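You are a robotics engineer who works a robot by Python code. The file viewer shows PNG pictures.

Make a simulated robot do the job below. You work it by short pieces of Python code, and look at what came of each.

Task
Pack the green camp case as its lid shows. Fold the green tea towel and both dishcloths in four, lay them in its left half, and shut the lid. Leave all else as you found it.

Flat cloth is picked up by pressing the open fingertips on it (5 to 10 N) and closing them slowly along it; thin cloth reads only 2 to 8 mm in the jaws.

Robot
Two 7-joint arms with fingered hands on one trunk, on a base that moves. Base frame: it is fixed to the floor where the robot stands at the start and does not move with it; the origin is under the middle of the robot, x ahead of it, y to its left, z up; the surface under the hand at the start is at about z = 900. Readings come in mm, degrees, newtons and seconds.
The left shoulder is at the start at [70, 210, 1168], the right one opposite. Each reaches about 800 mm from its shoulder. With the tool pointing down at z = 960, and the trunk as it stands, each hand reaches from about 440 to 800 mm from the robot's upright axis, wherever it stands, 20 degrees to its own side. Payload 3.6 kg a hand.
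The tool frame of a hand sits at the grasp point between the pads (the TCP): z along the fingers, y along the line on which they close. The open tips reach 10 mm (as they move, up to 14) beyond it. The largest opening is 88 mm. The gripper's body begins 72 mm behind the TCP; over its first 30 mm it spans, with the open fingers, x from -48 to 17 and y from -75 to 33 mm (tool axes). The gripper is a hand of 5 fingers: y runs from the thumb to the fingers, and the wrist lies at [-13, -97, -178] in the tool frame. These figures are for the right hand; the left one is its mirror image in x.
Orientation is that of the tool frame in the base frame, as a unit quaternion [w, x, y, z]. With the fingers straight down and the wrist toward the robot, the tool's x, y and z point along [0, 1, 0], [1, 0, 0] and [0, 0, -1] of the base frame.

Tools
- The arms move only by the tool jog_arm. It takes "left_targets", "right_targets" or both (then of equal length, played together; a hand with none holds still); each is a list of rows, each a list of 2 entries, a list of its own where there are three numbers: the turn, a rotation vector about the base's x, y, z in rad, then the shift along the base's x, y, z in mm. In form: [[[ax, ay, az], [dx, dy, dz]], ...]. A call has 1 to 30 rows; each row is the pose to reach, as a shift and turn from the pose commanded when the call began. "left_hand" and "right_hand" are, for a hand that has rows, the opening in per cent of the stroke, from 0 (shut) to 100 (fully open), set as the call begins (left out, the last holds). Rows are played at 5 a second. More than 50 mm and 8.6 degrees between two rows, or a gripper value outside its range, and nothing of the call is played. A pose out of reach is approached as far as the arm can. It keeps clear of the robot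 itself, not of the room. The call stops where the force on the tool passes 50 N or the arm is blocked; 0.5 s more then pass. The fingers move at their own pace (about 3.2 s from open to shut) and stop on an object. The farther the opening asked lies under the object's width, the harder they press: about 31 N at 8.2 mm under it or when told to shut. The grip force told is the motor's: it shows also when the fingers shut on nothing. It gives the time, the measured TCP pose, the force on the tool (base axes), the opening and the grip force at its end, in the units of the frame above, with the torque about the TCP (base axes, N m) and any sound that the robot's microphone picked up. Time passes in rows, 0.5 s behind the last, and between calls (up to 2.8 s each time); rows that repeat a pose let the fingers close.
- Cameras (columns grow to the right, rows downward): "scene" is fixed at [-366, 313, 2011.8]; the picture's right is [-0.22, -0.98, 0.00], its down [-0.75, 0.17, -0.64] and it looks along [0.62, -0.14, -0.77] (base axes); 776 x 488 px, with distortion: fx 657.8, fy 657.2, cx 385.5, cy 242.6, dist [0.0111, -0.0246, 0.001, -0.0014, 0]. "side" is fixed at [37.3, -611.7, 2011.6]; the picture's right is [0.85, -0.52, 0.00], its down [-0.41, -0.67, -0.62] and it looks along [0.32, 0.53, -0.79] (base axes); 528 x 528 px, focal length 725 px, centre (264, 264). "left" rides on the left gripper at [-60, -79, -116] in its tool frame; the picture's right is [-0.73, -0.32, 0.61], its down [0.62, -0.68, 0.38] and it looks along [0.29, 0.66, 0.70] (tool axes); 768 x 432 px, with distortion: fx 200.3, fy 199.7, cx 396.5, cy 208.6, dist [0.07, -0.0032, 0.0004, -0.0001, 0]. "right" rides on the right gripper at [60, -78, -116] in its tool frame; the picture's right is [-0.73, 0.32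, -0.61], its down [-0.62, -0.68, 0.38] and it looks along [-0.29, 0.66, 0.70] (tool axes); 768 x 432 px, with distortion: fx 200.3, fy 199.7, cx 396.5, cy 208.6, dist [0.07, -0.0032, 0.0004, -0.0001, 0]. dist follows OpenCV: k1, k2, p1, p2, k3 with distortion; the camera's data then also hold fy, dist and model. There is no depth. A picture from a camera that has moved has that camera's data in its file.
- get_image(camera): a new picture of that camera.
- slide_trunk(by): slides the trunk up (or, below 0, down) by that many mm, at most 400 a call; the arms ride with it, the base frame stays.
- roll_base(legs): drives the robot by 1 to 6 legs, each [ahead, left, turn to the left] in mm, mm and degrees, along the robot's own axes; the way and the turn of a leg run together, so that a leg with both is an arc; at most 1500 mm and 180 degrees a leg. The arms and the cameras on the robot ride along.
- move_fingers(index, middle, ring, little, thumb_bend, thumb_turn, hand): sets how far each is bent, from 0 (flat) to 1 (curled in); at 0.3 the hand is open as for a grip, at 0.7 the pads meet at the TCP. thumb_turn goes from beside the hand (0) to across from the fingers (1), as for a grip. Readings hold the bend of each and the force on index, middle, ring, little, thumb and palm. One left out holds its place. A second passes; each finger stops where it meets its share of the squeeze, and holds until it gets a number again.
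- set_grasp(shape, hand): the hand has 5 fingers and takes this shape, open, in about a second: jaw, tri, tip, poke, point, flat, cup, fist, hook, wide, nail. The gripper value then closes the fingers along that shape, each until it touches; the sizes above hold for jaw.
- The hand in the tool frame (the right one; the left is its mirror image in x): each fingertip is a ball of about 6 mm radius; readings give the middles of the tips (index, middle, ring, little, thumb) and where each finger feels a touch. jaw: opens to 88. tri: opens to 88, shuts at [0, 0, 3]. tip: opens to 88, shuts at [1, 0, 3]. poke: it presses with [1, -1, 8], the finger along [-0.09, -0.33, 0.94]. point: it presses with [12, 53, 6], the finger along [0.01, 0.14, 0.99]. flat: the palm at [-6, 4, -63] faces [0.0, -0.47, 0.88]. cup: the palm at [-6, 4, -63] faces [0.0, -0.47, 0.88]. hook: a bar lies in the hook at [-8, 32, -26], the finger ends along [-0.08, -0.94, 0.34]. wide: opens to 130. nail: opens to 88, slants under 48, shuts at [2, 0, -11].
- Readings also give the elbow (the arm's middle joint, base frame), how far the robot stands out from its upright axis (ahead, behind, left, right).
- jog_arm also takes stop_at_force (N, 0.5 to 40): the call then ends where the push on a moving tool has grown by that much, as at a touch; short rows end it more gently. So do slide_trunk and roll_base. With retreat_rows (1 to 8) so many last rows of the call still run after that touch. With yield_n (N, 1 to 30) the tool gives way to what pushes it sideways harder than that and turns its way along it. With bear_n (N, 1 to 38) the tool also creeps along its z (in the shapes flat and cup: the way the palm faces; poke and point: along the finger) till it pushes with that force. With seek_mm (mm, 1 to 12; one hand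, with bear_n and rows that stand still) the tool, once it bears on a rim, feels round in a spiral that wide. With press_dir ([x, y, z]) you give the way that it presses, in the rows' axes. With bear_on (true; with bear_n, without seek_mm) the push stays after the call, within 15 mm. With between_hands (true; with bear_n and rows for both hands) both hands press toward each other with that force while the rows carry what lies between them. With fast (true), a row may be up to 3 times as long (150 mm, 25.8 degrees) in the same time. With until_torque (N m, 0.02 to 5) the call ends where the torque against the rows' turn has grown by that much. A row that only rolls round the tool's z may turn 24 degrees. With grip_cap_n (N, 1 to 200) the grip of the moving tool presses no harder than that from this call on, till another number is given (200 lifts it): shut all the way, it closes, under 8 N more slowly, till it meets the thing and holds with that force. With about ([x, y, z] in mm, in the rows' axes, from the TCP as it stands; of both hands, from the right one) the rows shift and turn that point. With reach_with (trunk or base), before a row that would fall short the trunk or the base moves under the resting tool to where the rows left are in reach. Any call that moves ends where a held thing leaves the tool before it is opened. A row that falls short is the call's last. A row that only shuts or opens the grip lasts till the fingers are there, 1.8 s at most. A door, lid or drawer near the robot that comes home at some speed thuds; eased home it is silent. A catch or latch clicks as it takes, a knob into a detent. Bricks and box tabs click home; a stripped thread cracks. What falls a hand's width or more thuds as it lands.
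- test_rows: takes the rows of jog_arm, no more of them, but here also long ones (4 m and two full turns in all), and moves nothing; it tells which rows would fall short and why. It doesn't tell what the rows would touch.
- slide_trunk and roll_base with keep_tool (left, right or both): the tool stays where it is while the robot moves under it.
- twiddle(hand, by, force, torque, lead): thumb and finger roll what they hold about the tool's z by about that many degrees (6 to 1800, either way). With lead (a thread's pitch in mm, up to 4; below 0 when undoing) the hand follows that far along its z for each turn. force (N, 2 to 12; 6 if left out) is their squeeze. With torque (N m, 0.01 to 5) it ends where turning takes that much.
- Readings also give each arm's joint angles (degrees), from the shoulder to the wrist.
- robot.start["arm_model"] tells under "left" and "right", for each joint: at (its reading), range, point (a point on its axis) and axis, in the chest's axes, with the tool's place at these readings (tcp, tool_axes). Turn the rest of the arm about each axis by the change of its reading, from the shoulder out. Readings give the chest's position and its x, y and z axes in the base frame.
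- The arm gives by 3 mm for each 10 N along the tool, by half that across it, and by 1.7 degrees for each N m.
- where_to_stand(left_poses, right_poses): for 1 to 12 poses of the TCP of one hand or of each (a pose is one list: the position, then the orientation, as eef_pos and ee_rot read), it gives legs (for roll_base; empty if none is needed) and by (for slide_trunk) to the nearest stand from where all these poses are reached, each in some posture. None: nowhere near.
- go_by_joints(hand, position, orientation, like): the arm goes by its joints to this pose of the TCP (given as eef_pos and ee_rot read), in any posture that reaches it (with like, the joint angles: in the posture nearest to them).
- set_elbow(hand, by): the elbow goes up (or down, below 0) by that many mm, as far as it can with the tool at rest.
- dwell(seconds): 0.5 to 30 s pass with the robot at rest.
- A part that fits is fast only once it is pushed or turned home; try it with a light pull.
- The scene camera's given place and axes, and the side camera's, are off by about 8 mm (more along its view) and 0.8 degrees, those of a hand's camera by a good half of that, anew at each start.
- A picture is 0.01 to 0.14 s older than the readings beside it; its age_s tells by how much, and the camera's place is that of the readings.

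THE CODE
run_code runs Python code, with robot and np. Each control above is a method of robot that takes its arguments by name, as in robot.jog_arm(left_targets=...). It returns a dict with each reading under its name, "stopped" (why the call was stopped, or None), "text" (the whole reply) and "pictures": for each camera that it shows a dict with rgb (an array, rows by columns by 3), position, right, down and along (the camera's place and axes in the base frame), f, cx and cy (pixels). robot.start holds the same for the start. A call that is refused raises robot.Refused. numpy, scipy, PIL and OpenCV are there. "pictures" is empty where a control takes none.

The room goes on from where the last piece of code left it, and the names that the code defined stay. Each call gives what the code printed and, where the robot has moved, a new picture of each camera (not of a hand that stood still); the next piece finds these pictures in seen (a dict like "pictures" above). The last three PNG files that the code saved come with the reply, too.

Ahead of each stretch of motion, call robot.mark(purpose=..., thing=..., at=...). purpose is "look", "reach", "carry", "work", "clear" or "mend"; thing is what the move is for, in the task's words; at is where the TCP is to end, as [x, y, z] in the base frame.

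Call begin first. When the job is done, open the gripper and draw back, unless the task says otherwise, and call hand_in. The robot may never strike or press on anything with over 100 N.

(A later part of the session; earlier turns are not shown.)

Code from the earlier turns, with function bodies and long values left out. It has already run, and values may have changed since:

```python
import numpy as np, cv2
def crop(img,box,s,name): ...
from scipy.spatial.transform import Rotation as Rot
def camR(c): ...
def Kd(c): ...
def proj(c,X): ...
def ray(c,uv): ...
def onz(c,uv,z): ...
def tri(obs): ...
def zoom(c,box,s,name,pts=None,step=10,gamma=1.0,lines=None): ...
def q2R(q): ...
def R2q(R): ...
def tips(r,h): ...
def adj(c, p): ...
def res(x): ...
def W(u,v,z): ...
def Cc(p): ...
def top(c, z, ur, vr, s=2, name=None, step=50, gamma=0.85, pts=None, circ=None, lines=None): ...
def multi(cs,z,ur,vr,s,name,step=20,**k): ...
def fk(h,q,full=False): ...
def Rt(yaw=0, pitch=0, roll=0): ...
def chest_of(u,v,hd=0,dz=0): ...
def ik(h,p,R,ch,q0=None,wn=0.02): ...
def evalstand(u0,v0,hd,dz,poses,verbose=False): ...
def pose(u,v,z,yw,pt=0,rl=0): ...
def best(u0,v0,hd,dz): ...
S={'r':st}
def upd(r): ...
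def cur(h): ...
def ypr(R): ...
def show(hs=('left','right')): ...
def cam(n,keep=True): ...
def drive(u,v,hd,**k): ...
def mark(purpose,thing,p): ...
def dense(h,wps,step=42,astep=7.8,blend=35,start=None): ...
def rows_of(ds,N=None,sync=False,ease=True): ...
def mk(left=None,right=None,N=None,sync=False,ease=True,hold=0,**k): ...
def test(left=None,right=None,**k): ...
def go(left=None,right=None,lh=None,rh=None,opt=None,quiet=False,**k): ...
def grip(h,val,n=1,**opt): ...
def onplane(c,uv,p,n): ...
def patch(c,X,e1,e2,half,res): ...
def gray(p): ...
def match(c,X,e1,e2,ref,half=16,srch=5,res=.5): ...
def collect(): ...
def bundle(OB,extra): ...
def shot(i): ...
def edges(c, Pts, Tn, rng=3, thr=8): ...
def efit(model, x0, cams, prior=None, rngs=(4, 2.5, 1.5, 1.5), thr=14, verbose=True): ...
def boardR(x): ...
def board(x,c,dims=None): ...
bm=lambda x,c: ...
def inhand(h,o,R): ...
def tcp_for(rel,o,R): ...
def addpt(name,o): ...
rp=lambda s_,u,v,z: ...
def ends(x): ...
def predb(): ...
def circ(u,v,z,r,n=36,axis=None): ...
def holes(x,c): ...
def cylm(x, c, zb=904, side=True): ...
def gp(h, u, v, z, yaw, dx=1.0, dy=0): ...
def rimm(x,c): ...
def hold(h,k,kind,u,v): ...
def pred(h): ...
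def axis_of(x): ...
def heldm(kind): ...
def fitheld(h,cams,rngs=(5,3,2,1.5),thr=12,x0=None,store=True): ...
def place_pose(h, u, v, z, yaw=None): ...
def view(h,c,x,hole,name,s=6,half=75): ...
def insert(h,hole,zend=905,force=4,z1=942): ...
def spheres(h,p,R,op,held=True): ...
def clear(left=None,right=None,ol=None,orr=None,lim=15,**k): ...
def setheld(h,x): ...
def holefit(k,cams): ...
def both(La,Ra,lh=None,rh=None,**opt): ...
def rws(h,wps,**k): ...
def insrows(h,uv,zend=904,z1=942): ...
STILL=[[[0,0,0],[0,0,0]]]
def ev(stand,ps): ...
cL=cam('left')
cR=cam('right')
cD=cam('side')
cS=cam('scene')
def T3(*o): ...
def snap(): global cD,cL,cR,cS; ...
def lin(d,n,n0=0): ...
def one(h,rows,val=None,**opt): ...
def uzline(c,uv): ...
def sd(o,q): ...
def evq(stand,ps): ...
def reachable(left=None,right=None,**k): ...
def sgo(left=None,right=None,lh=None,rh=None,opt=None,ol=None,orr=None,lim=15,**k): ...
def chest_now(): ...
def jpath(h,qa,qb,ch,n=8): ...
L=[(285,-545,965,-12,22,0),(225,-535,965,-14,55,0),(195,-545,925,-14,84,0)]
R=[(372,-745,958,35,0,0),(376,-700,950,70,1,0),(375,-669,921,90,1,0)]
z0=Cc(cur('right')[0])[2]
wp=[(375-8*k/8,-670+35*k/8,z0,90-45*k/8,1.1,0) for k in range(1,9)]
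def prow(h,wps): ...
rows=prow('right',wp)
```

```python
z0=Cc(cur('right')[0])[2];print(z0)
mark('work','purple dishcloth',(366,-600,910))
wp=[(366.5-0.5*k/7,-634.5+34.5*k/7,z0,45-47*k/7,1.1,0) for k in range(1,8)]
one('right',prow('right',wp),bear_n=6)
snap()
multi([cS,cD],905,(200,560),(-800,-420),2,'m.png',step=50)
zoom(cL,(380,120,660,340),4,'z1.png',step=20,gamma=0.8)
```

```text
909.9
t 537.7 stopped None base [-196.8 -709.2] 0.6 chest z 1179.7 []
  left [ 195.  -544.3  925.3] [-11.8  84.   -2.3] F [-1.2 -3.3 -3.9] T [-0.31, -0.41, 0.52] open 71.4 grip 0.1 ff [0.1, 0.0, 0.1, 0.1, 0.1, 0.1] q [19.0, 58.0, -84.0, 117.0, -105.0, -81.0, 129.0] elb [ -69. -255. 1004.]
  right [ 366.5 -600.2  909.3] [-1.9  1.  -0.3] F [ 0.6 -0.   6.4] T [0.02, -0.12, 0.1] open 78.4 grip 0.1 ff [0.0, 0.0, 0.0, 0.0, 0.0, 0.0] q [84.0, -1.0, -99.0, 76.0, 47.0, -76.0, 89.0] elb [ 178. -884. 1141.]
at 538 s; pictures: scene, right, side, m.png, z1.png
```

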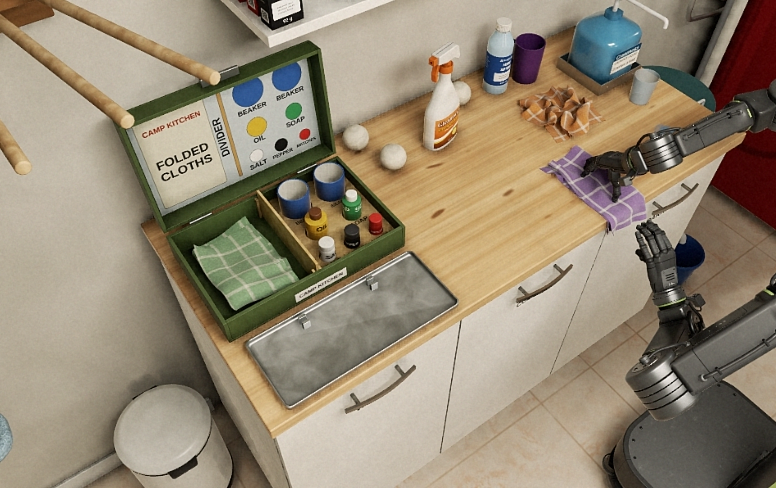

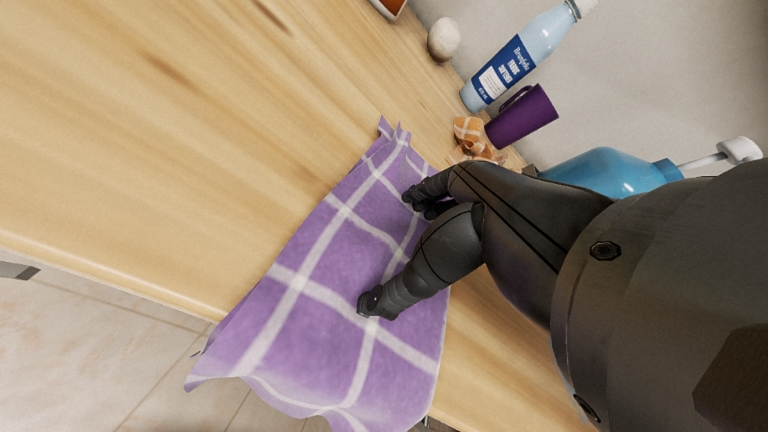

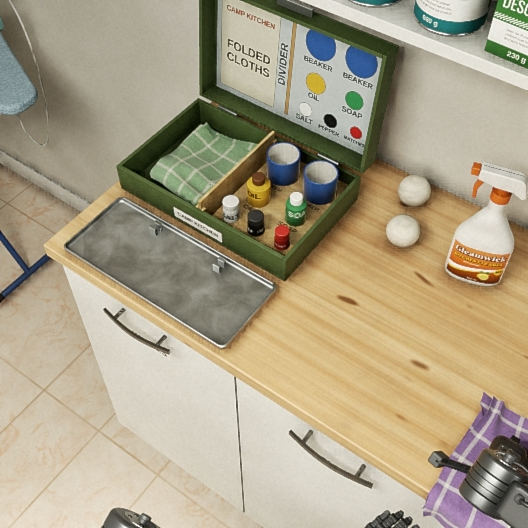

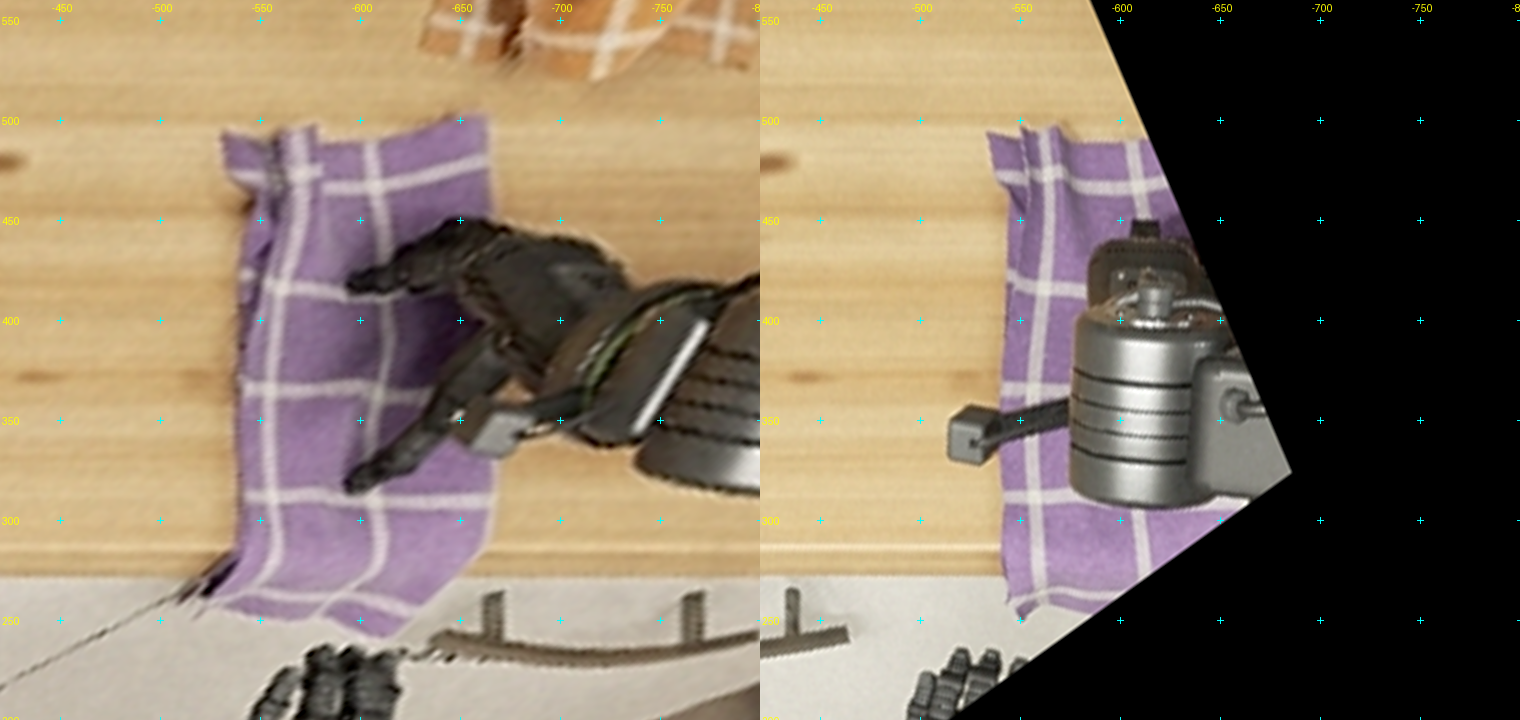

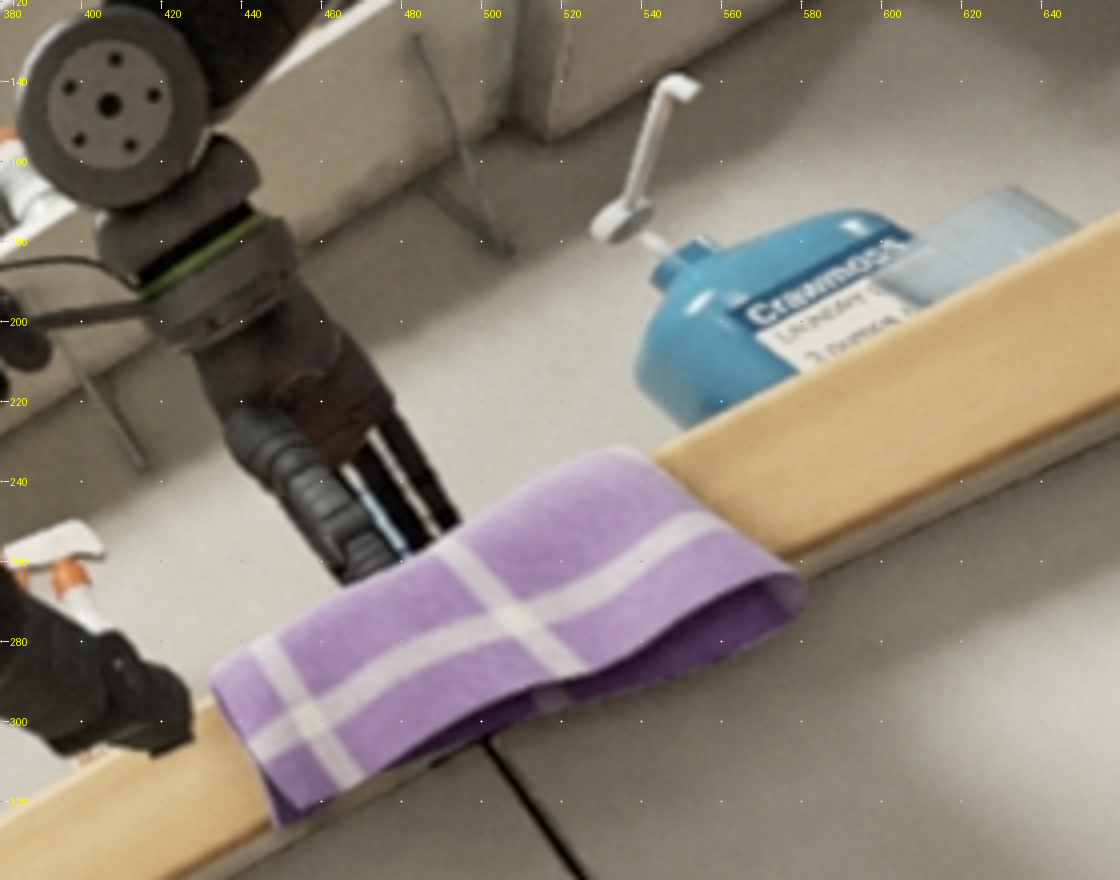

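```python
zoom(cS,(595,185,665,245),14,'z1.png',step=10,gamma=0.8)
zoom(cR,(170,300,450,432),4,'z2.png',step=20,gamma=0.8)
# lower-layer edge: intersect left-cam rays with planes v = const
for uv,vv in [((519,297),-607),((524,288),-607),((449,326),-540),((455,321),-545),((580,272),-660),((508,274),-607)]:
    o=np.array(cL['position']); d=ray(cL,uv) 
    d=np.array(d).reshape(-1)[-3:]
    oc=Cc(o); dc=Cc(o+d)-oc
    t=(vv-oc[1])/dc[1]; print(uv,np.round(oc+t*dc,1))
print(oc)
```

```text
(519, 297) [ 270.4 -607.   860.8]
(524, 288) [ 225.8 -607.   862.3]
(449, 326) [ 279.9 -540.   866.4]
(455, 321) [ 298.3 -545.   868.7]
(580, 272) [ 277.7 -660.   857.9]
(508, 274) [ 240.6 -607.   875.7]
[  53.  -575.8  852.9]
at 538 s; pictures: z1.png, z2.png
```

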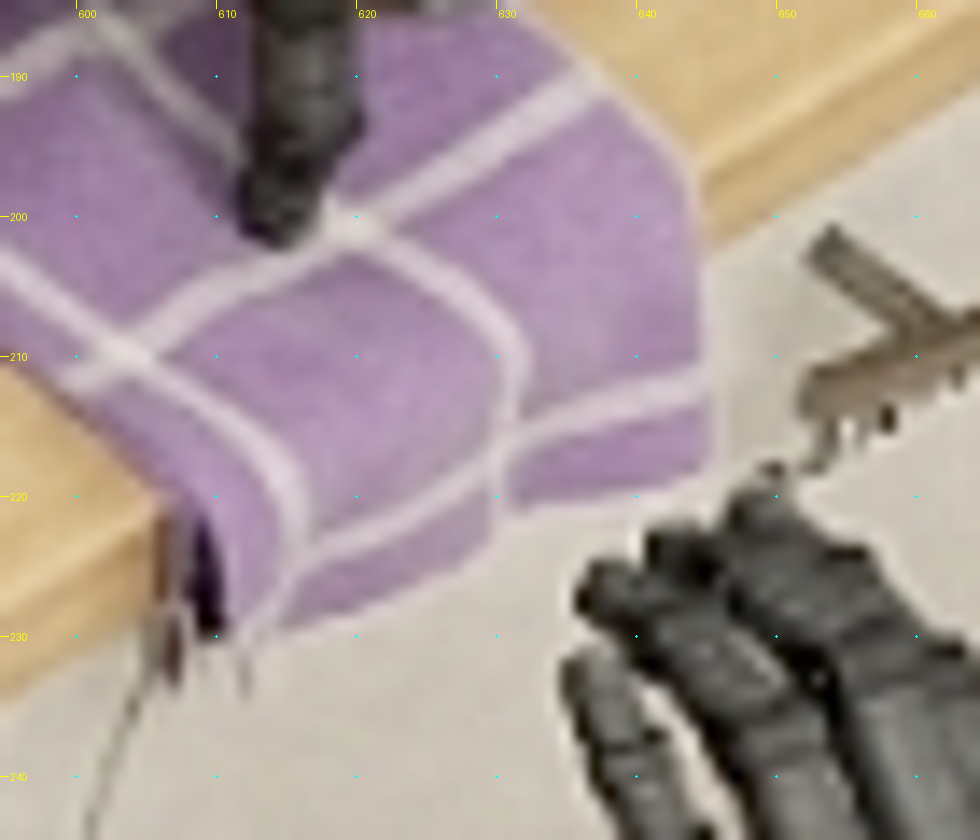

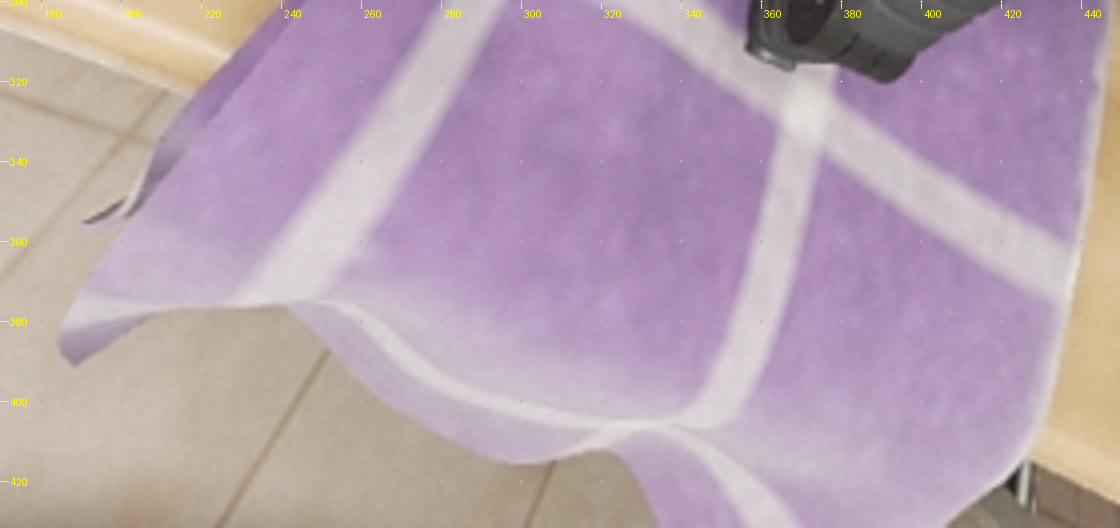

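```python
print(T3((cL,(524,288)),(cS,(630,222))))
print(T3((cL,(508,274)),(cS,(630.3,216.3))))
print(T3((cL,(508,274)),(cS,(630.3,216.3)),(cR,(330,406))))
print(T3((cL,(455,321)),(cS,(612,234))))
print(T3((cL,(449,326)),(cS,(607,233.5))))
print(T3((cL,(580,266)),(cS,(645,218))))
print(Cc(tips(S['r'],'left')))
```

```text
[ 269.8 -614.4  864.2] [0.9, 0.3]
[ 269.8 -614.4  864.2]
[ 274.4 -612.8  879.9] [0.2, 0.1]
[ 274.4 -612.8  879.9]
[ 274.3 -613.   880. ] [0.5, 0.0, 0.9]
[ 274.3 -613.   880. ]
[ 267.4 -549.1  867. ] [0.4, 0.2]
[ 267.4 -549.1  867. ]
[ 275.2 -541.2  866.5] [0.7, 0.2]
[ 275.2 -541.2  866.5]
[ 259.5 -655.9  860.4] [0.9, 0.3]
[ 259.5 -655.9  860.4]
[[ 201.6 -551.1  965.2]
 [ 204.6 -537.1  965.1]
 [ 206.4 -523.   965.4]
 [ 196.2 -507.9  966.2]
 [ 193.5 -543.8  882.3]]
at 538 s; pictures: none, as the robot has not moved
```

```python
def plane(c,a,b):
    o=np.array(c['position']); da=np.array(ray(c,a)).reshape(-1)[-3:]; db=np.array(ray(c,b)).reshape(-1)[-3:]
    oc=Cc(o); n=np.cross(Cc(o+da)-oc,Cc(o+db)-oc); return oc,n/np.linalg.norm(n)
o1,n1=plane(cL,(501,303),(526,336))
o2,n2=plane(cS,(598,245),(551,372))
A_=np.array([n1[:2],n2[:2]]);z_=850
print(n1,n2,np.linalg.solve(A_,[n1@o1-n1[2]*z_,n2@o2-n2[2]*z_]))
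print(np.degrees(Rot.from_matrix(Rt(-12,88,0)@Rt(0,88,-12).T).magnitude()))
for yw in (0,-6,-12):
    L=[(225,-600,893,yw,88,0),(286,-606,892,yw,88,0),(283,-606,902,yw,88,0),(266,-606,922,yw,88,0),(261,-606,934,yw,88,0),(276,-606,939,yw,88,0),(276,-606,914,yw,88,0)]
    print(yw,reachable(L,None,step=12))
ev((-197,-709,0,11),[('left','%d'%p,u_,-606,z_,0,p,r_) for r_ in (0,-12) for (u_,z_,p) in [(225,893,88),(276,914,88),(290,950,65),(325,978,40),(367,988,20),(410,972,0),(452,932,-15)]])
```

```text
[ 0.1  1.  -0. ] [ 0.9  0.5 -0. ] [ 315.2 -595.5]
0.4180928578339042
0 (True, 'every row is in reach')
-6 (True, 'every row is in reach')
-12 (True, 'every row is in reach')
(-197, -709, 0, 11) l.88:13 l.88:17 l.65:21 l.40:14 l.20:9 l.0:18 l.-15:17 l.88:13 l.88:28 l.65:20 l.40:14 l.20:17 l.0:23 l.-15:21
at 540 s; pictures: scene, side
```

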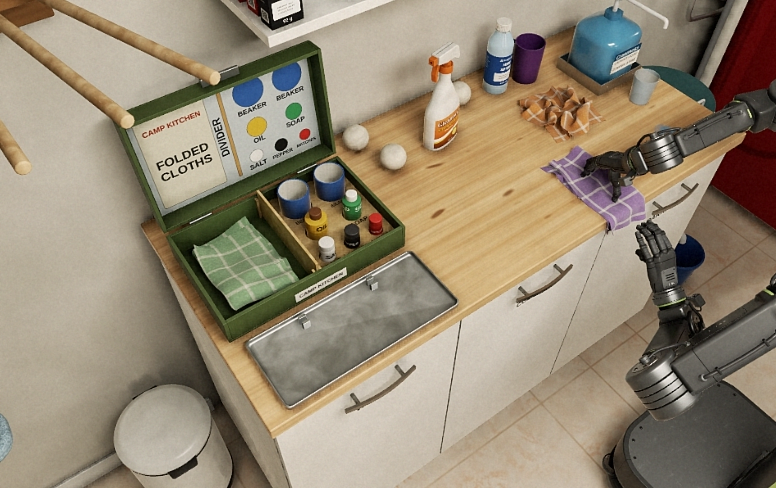

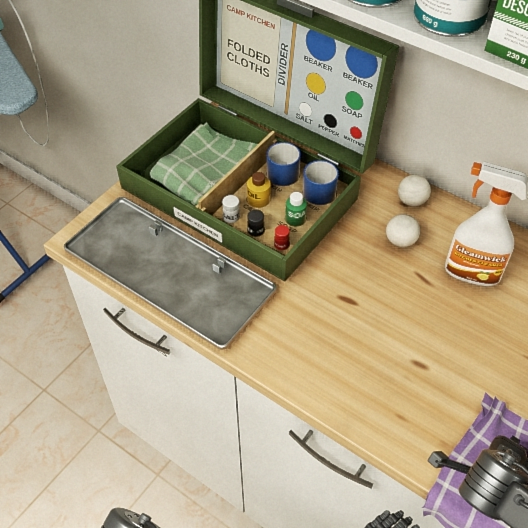

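```python
mark('reach','purple dishcloth',(290,-604,890))
L=[(215,-590,897,-10,88,0),(250,-604,890,-10,88,0),(290,-604,890,-10,88,0,{'step':12})]
R=[(368,-606,945,0,1,0),(378,-700,985,18,3,0),(380,-790,985,35,5,0)]
sgo(left=L,right=R,rh=60,sync=True)
snap()
zoom(cL,(300,120,620,360),4,'z1.png',step=20,gamma=0.8)
print(Cc(tips(S['r'],'left')))
```

```text
9 rows; hands apart 81 {}
every row is in reach
t 543.5 stopped None base [-196.8 -709.3] 0.6 chest z 1178.9 []
  left [ 290.2 -605.5  890.5] [-10.8  88.2   0.8] F [-2.3 -3.3 -4.5] T [-0.36, -0.41, 0.53] open 71.4 grip 0.1 ff [0.1, 0.0, 0.1, 0.1, 0.1, 0.0] q [11.0, 32.0, -59.0, 93.0, -116.0, -66.0, 136.0] elb [ -64. -358.  914.]
  right [ 379.7 -789.7  982.6] [34.6  4.9  0.5] F [ 0.3 -0.5 -0.2] T [0.07, 0.04, 0.03] open 53.8 grip 0.0 ff [0.0, 0.0, 0.0, 0.1, 0.0, 0.0] q [96.0, 41.0, -103.0, 102.0, 69.0, -44.0, 38.0] elb [  124. -1099.  1200.]
[[ 294.3 -611.4  930.9]
 [ 296.4 -597.3  930.8]
 [ 297.1 -583.1  931. ]
 [ 285.9 -568.7  930.9]
 [ 291.8 -605.5  847.5]]
at 543 s; pictures: scene, right, left, side, z1.png
```

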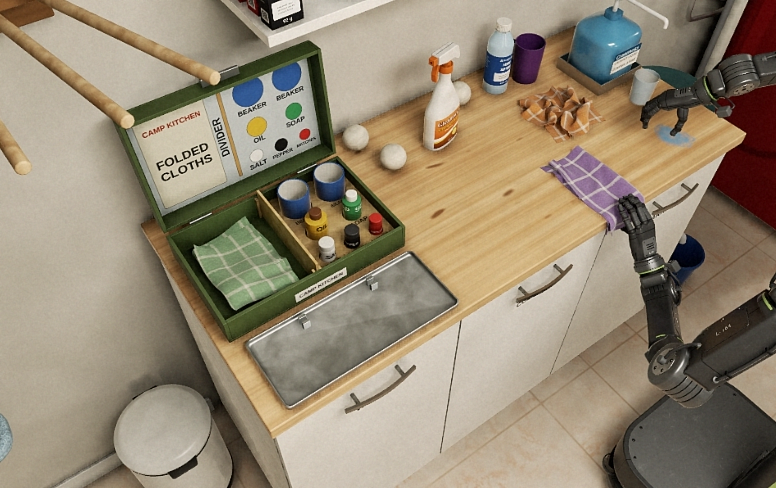

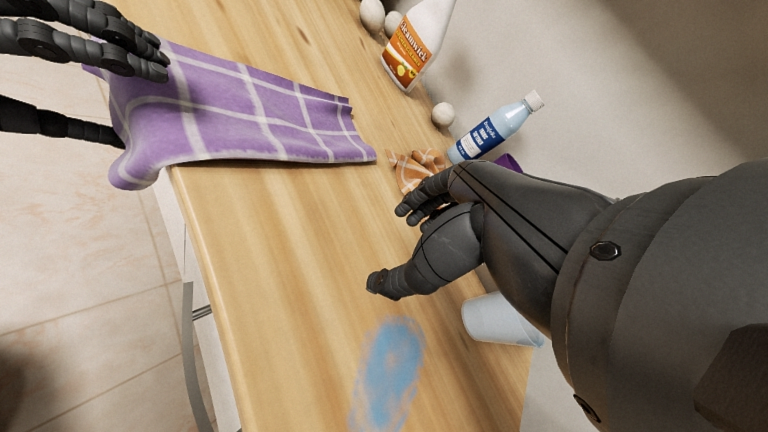

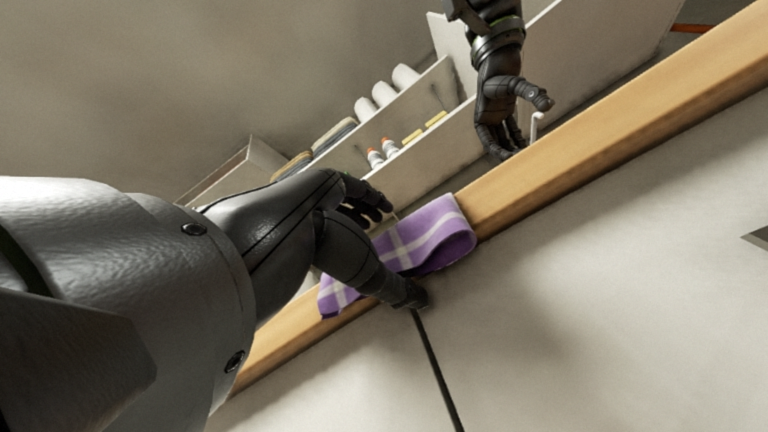

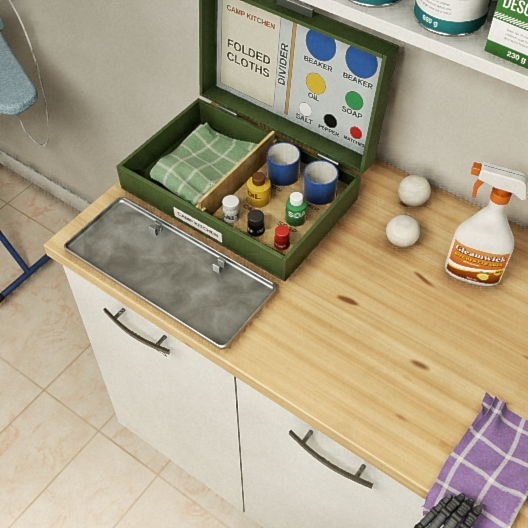

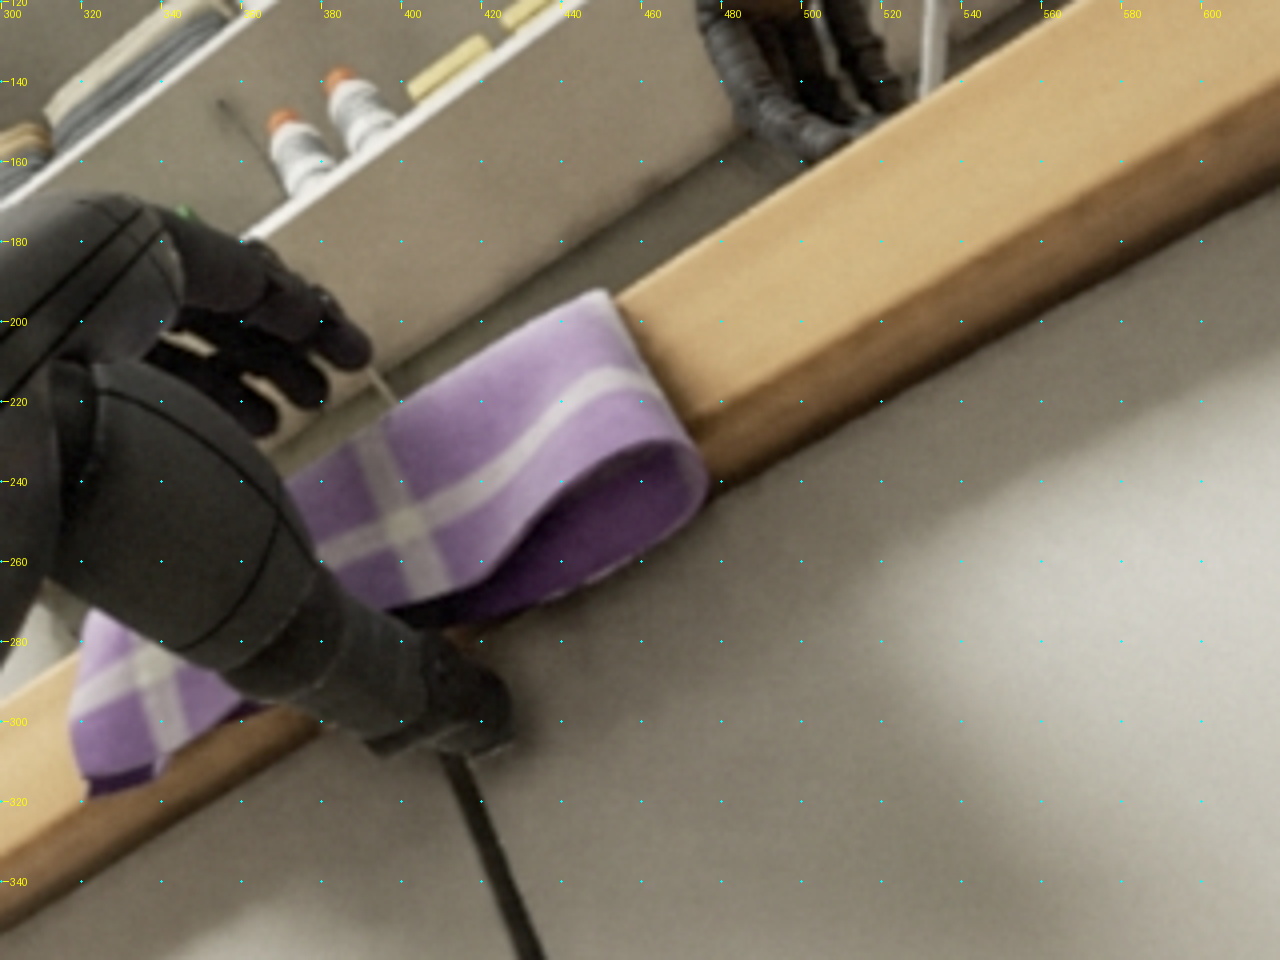

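```python
mark('reach','purple dishcloth',(273,-604,939))
L=[(285,-604,899,-10,88,0),(274,-604,909,-10,88,0),(263,-604,923,-10,88,0),(260,-604,935,-10,88,0),(273,-604,940,-10,88,0)]
sgo(left=L,step=7,blend=2)
snap()
zoom(cL,(300,120,620,360),4,'z1.png',step=20,gamma=0.8)
zoom(cR,(0,0,260,220),4,'z2.png',step=20,gamma=0.8)
print(Cc(tips(S['r'],'left')))
```

```text
12 rows; hands apart 182 {}
every row is in reach
t 546.2 stopped None base [-196.8 -709.3] 0.6 chest z 1178.9 []
  left [ 272.6 -603.7  939.2] [-14.8  87.9   4.7] F [-1.7 -3.5 -4.8] T [-0.37, -0.46, 0.53] open 71.4 grip 0.0 ff [0.0, 0.0, 0.1, 0.1, 0.0, 0.1] q [8.0, 37.0, -57.0, 107.0, -112.0, -62.0, 127.0] elb [ -78. -335.  924.]
[[ 276.9 -609.8  979.5]
 [ 279.  -595.6  979.5]
 [ 279.7 -581.4  979.8]
 [ 268.5 -567.1  979.7]
 [ 274.  -603.5  896.2]]
at 546 s; pictures: scene, left, side, z1.png, z2.png
```

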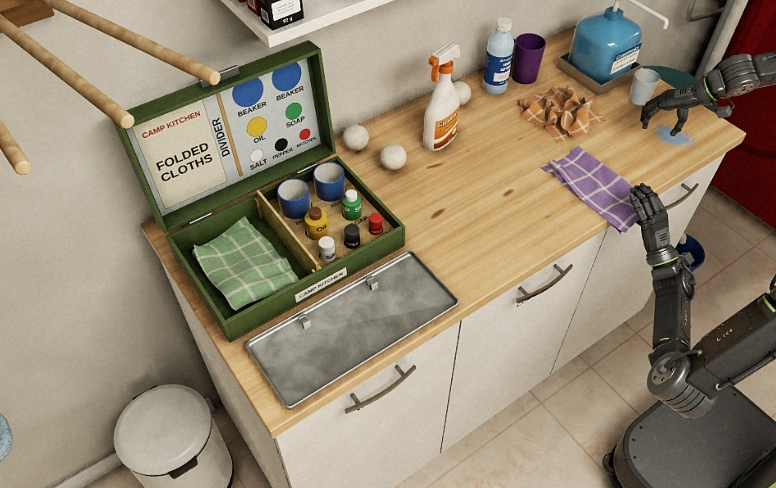

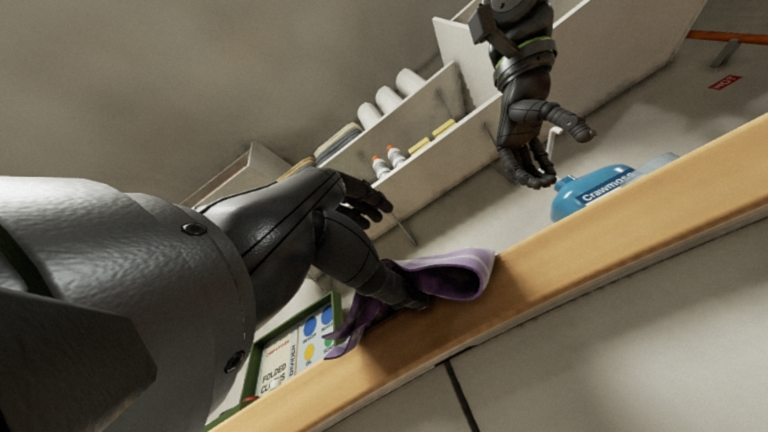

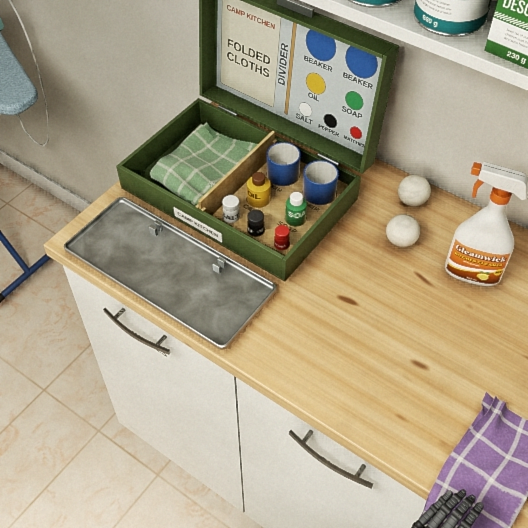

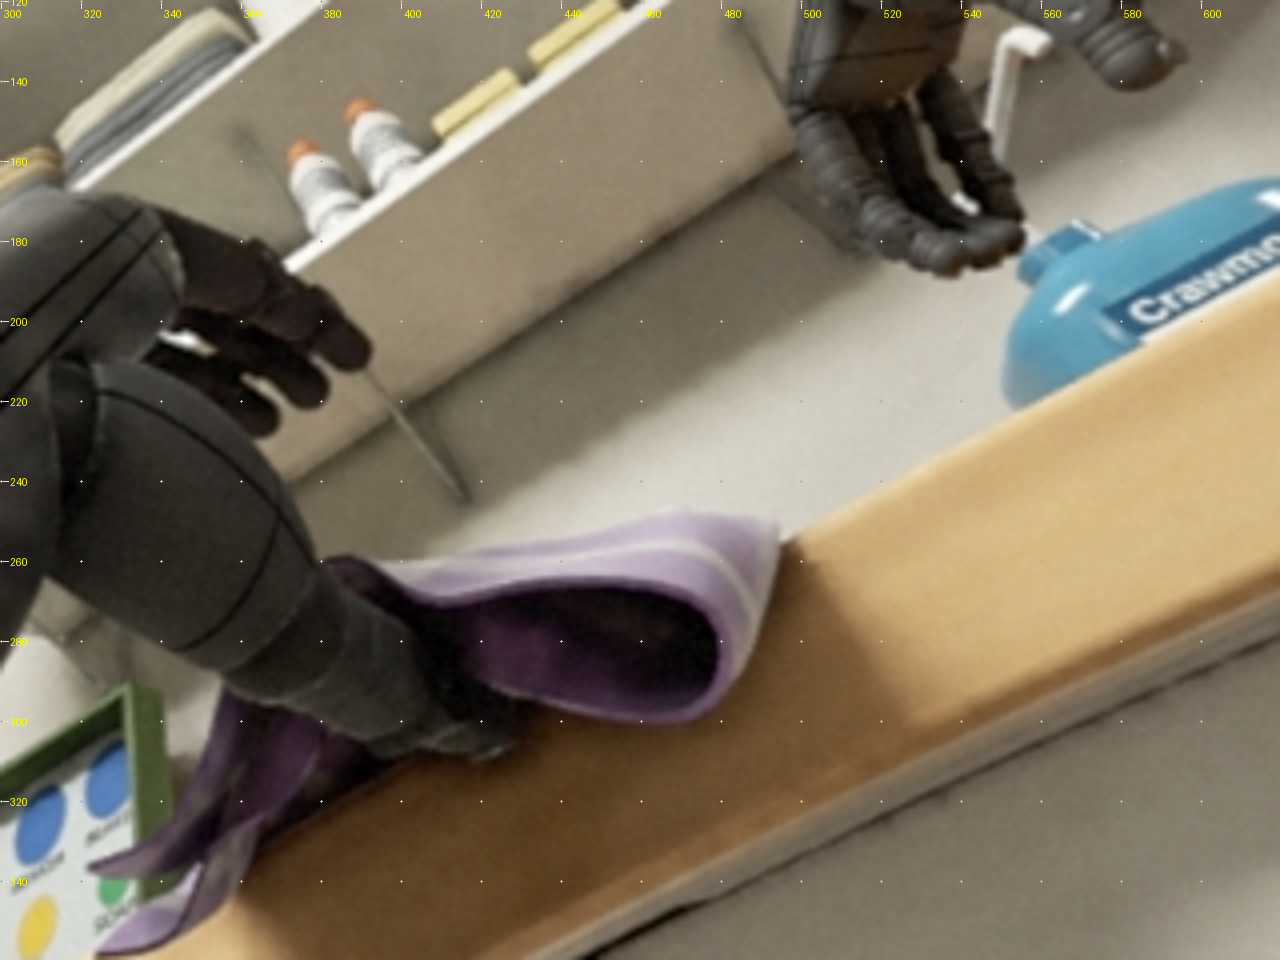

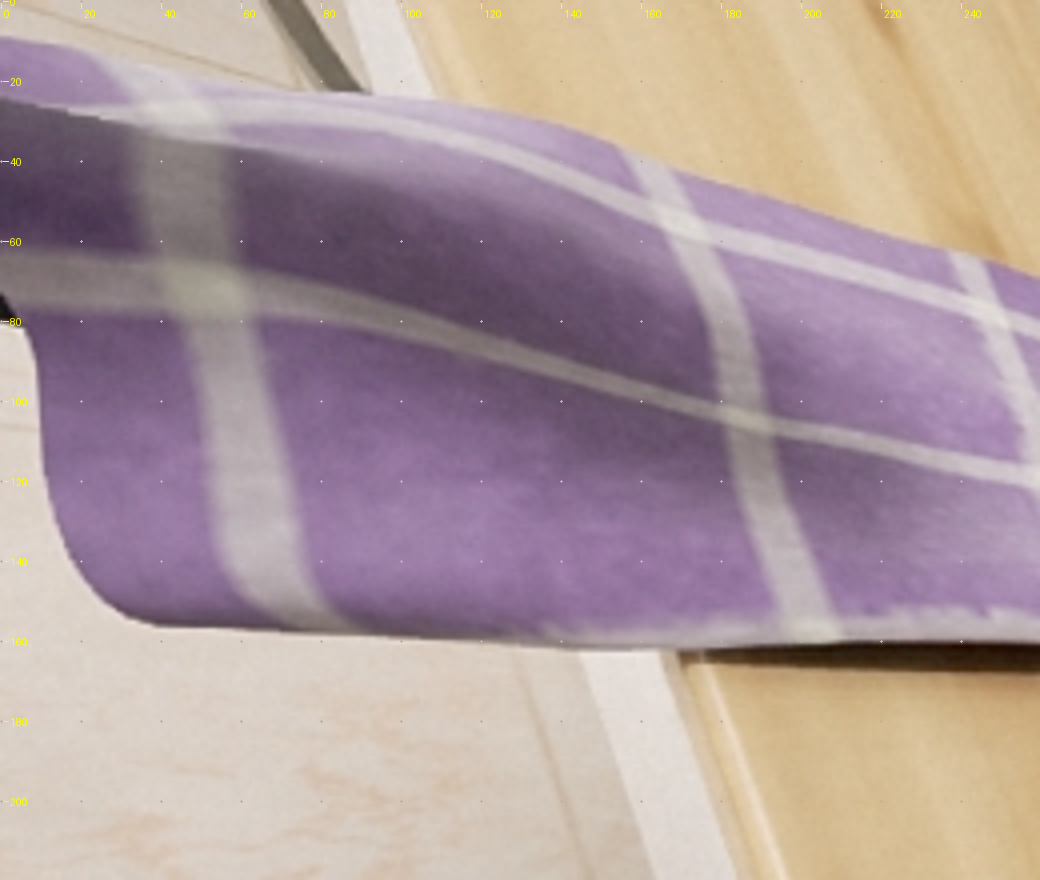

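```python
mark('reach','purple dishcloth',(273,-604,915))
one('left',lin((0,0,-24),12)+[lin((0,0,-24),12)[-1]]*2,val=0,grip_cap_n=16)
snap()
zoom(cL,(300,120,620,360),4,'z1.png',step=20,gamma=0.7)
zoom(cR,(0,0,260,220),4,'z2.png',step=20,gamma=0.8)
print(Cc(tips(S['r'],'left')))
```

```text
t 549.4 stopped None base [-196.8 -709.3] 0.6 chest z 1178.9 []
  left [ 272.7 -603.5  915.9] [-14.8  87.9   4.7] F [-1.6 -3.4 -3.7] T [-0.31, -0.35, 0.54] open 0.0 grip 16.2 ff [0.1, 0.0, 0.0, 0.0, 0.0, 0.1] q [9.0, 36.0, -58.0, 102.0, -114.0, -64.0, 131.0] elb [ -77. -342.  920.]
  right [ 379.6 -789.5  982.4] [34.6  4.9  0.5] F [-0.4 -0.7  0.1] T [0.07, -0.03, -0.01] open 53.8 grip 0.1 ff [0.0, 0.0, 0.0, 0.0, 0.0, 0.0] q [96.0, 41.0, -103.0, 102.0, 69.0, -44.0, 38.0] elb [  124. -1099.  1200.]
[[ 275.9 -607.6  918.5]
 [ 277.9 -597.8  918. ]
 [ 276.  -580.1  914.5]
 [ 268.7 -566.   916.3]
 [ 277.  -603.7  907.2]]
at 550 s; pictures: scene, left, side, z1.png, z2.png
```

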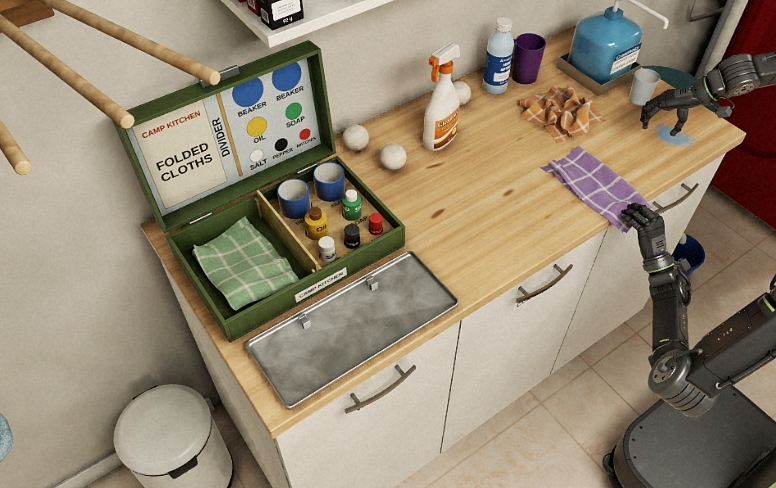

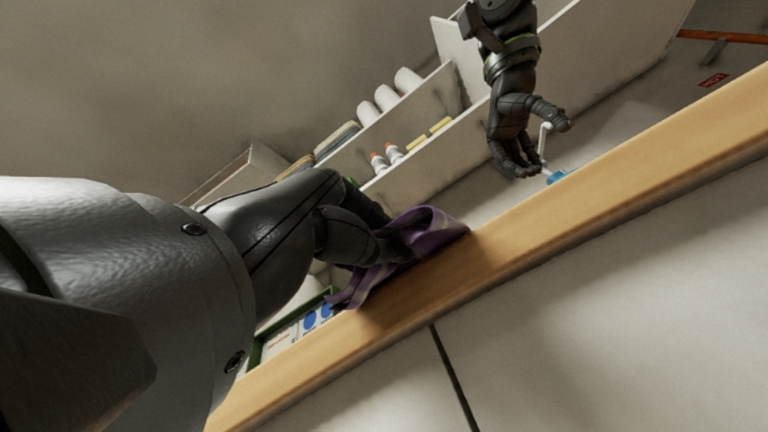

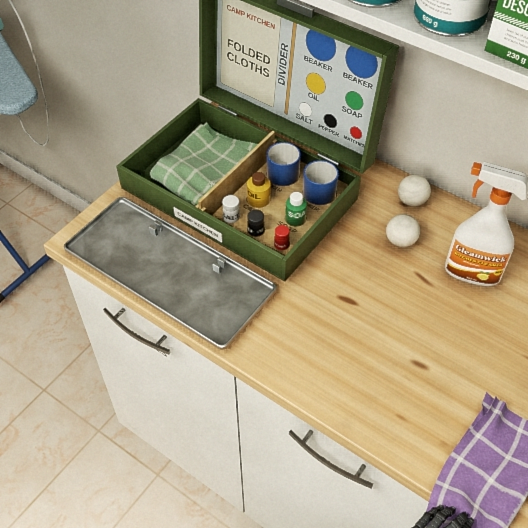

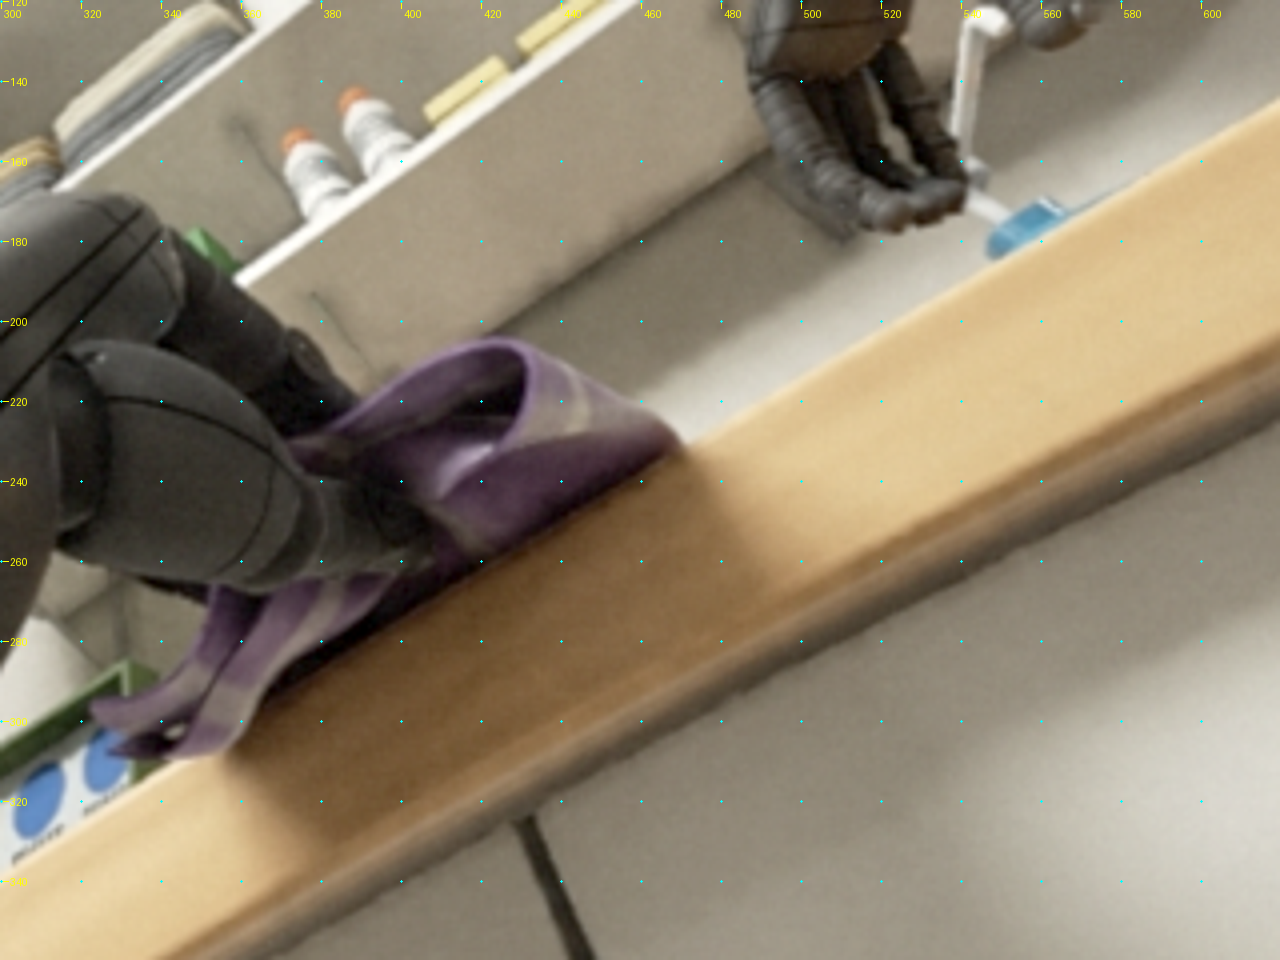

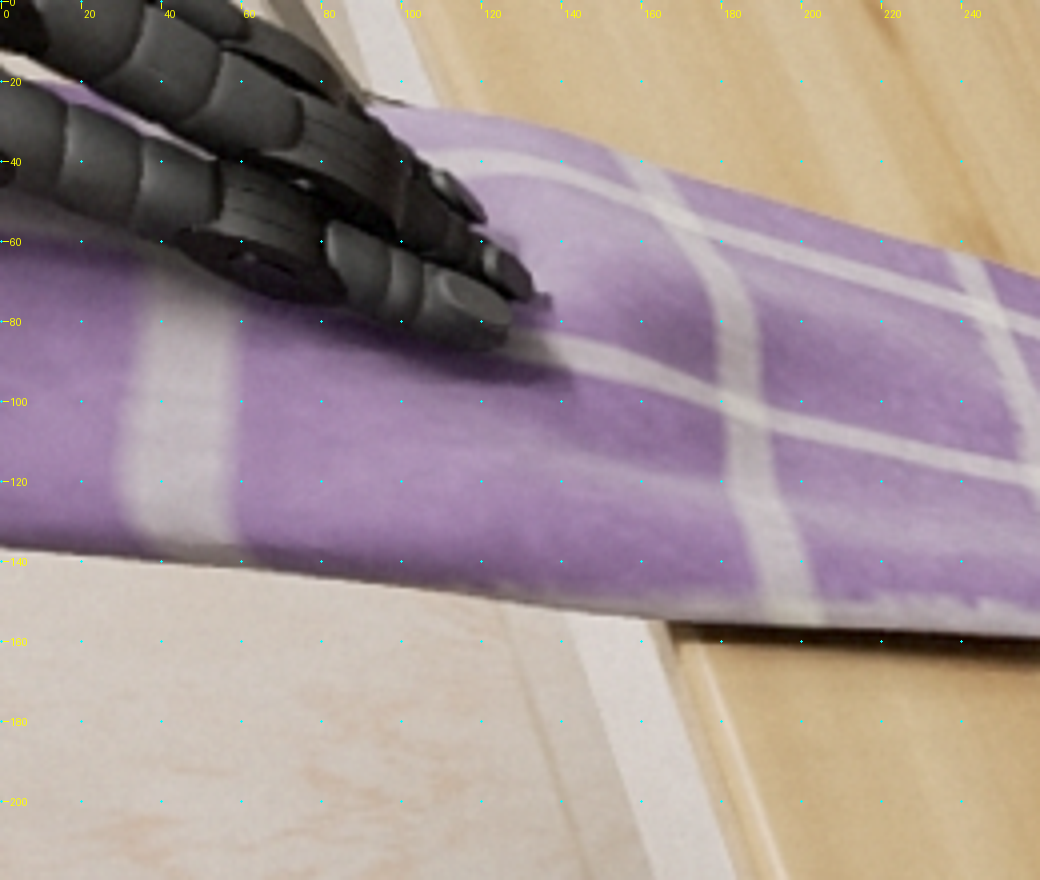

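```python
mark('work','purple dishcloth',(432,-603,956))
L=[(288,-604,950,0,64,-10),(320,-604,981,2,40,-10),(364,-604,992,5,18,-10),(404,-603,979,8,0,-10),(430,-603,956,9,-10,-10)]
sgo(left=L,step=16)
snap()
multi([cS,cD],905,(260,560),(-760,-460),2,'m.png',step=50)
zoom(cL,(300,100,700,432),3,'z1.png',step=20,gamma=0.7)
zoom(cR,(150,0,450,220),4,'z2.png',step=20,gamma=0.8)
```

```text
16 rows; hands apart 96 {}
every row is in reach
t 553.4 stopped None base [-196.8 -709.3] 0.6 chest z 1178.6 []
  left [ 429.7 -603.2  955.2] [  8.9 -10.2  -9.9] F [0.  0.  1.6] T [0.03, 0.05, 0.0] open 0.0 grip 15.9 ff [0.0, 0.1, 0.1, 0.0, 0.0, 0.0] q [73.0, 29.0, -70.0, 81.0, 55.0, -77.0, 62.0] elb [ 142. -373. 1108.]
at 553 s; pictures: scene, left, side, m.png, z1.png, z2.png
```

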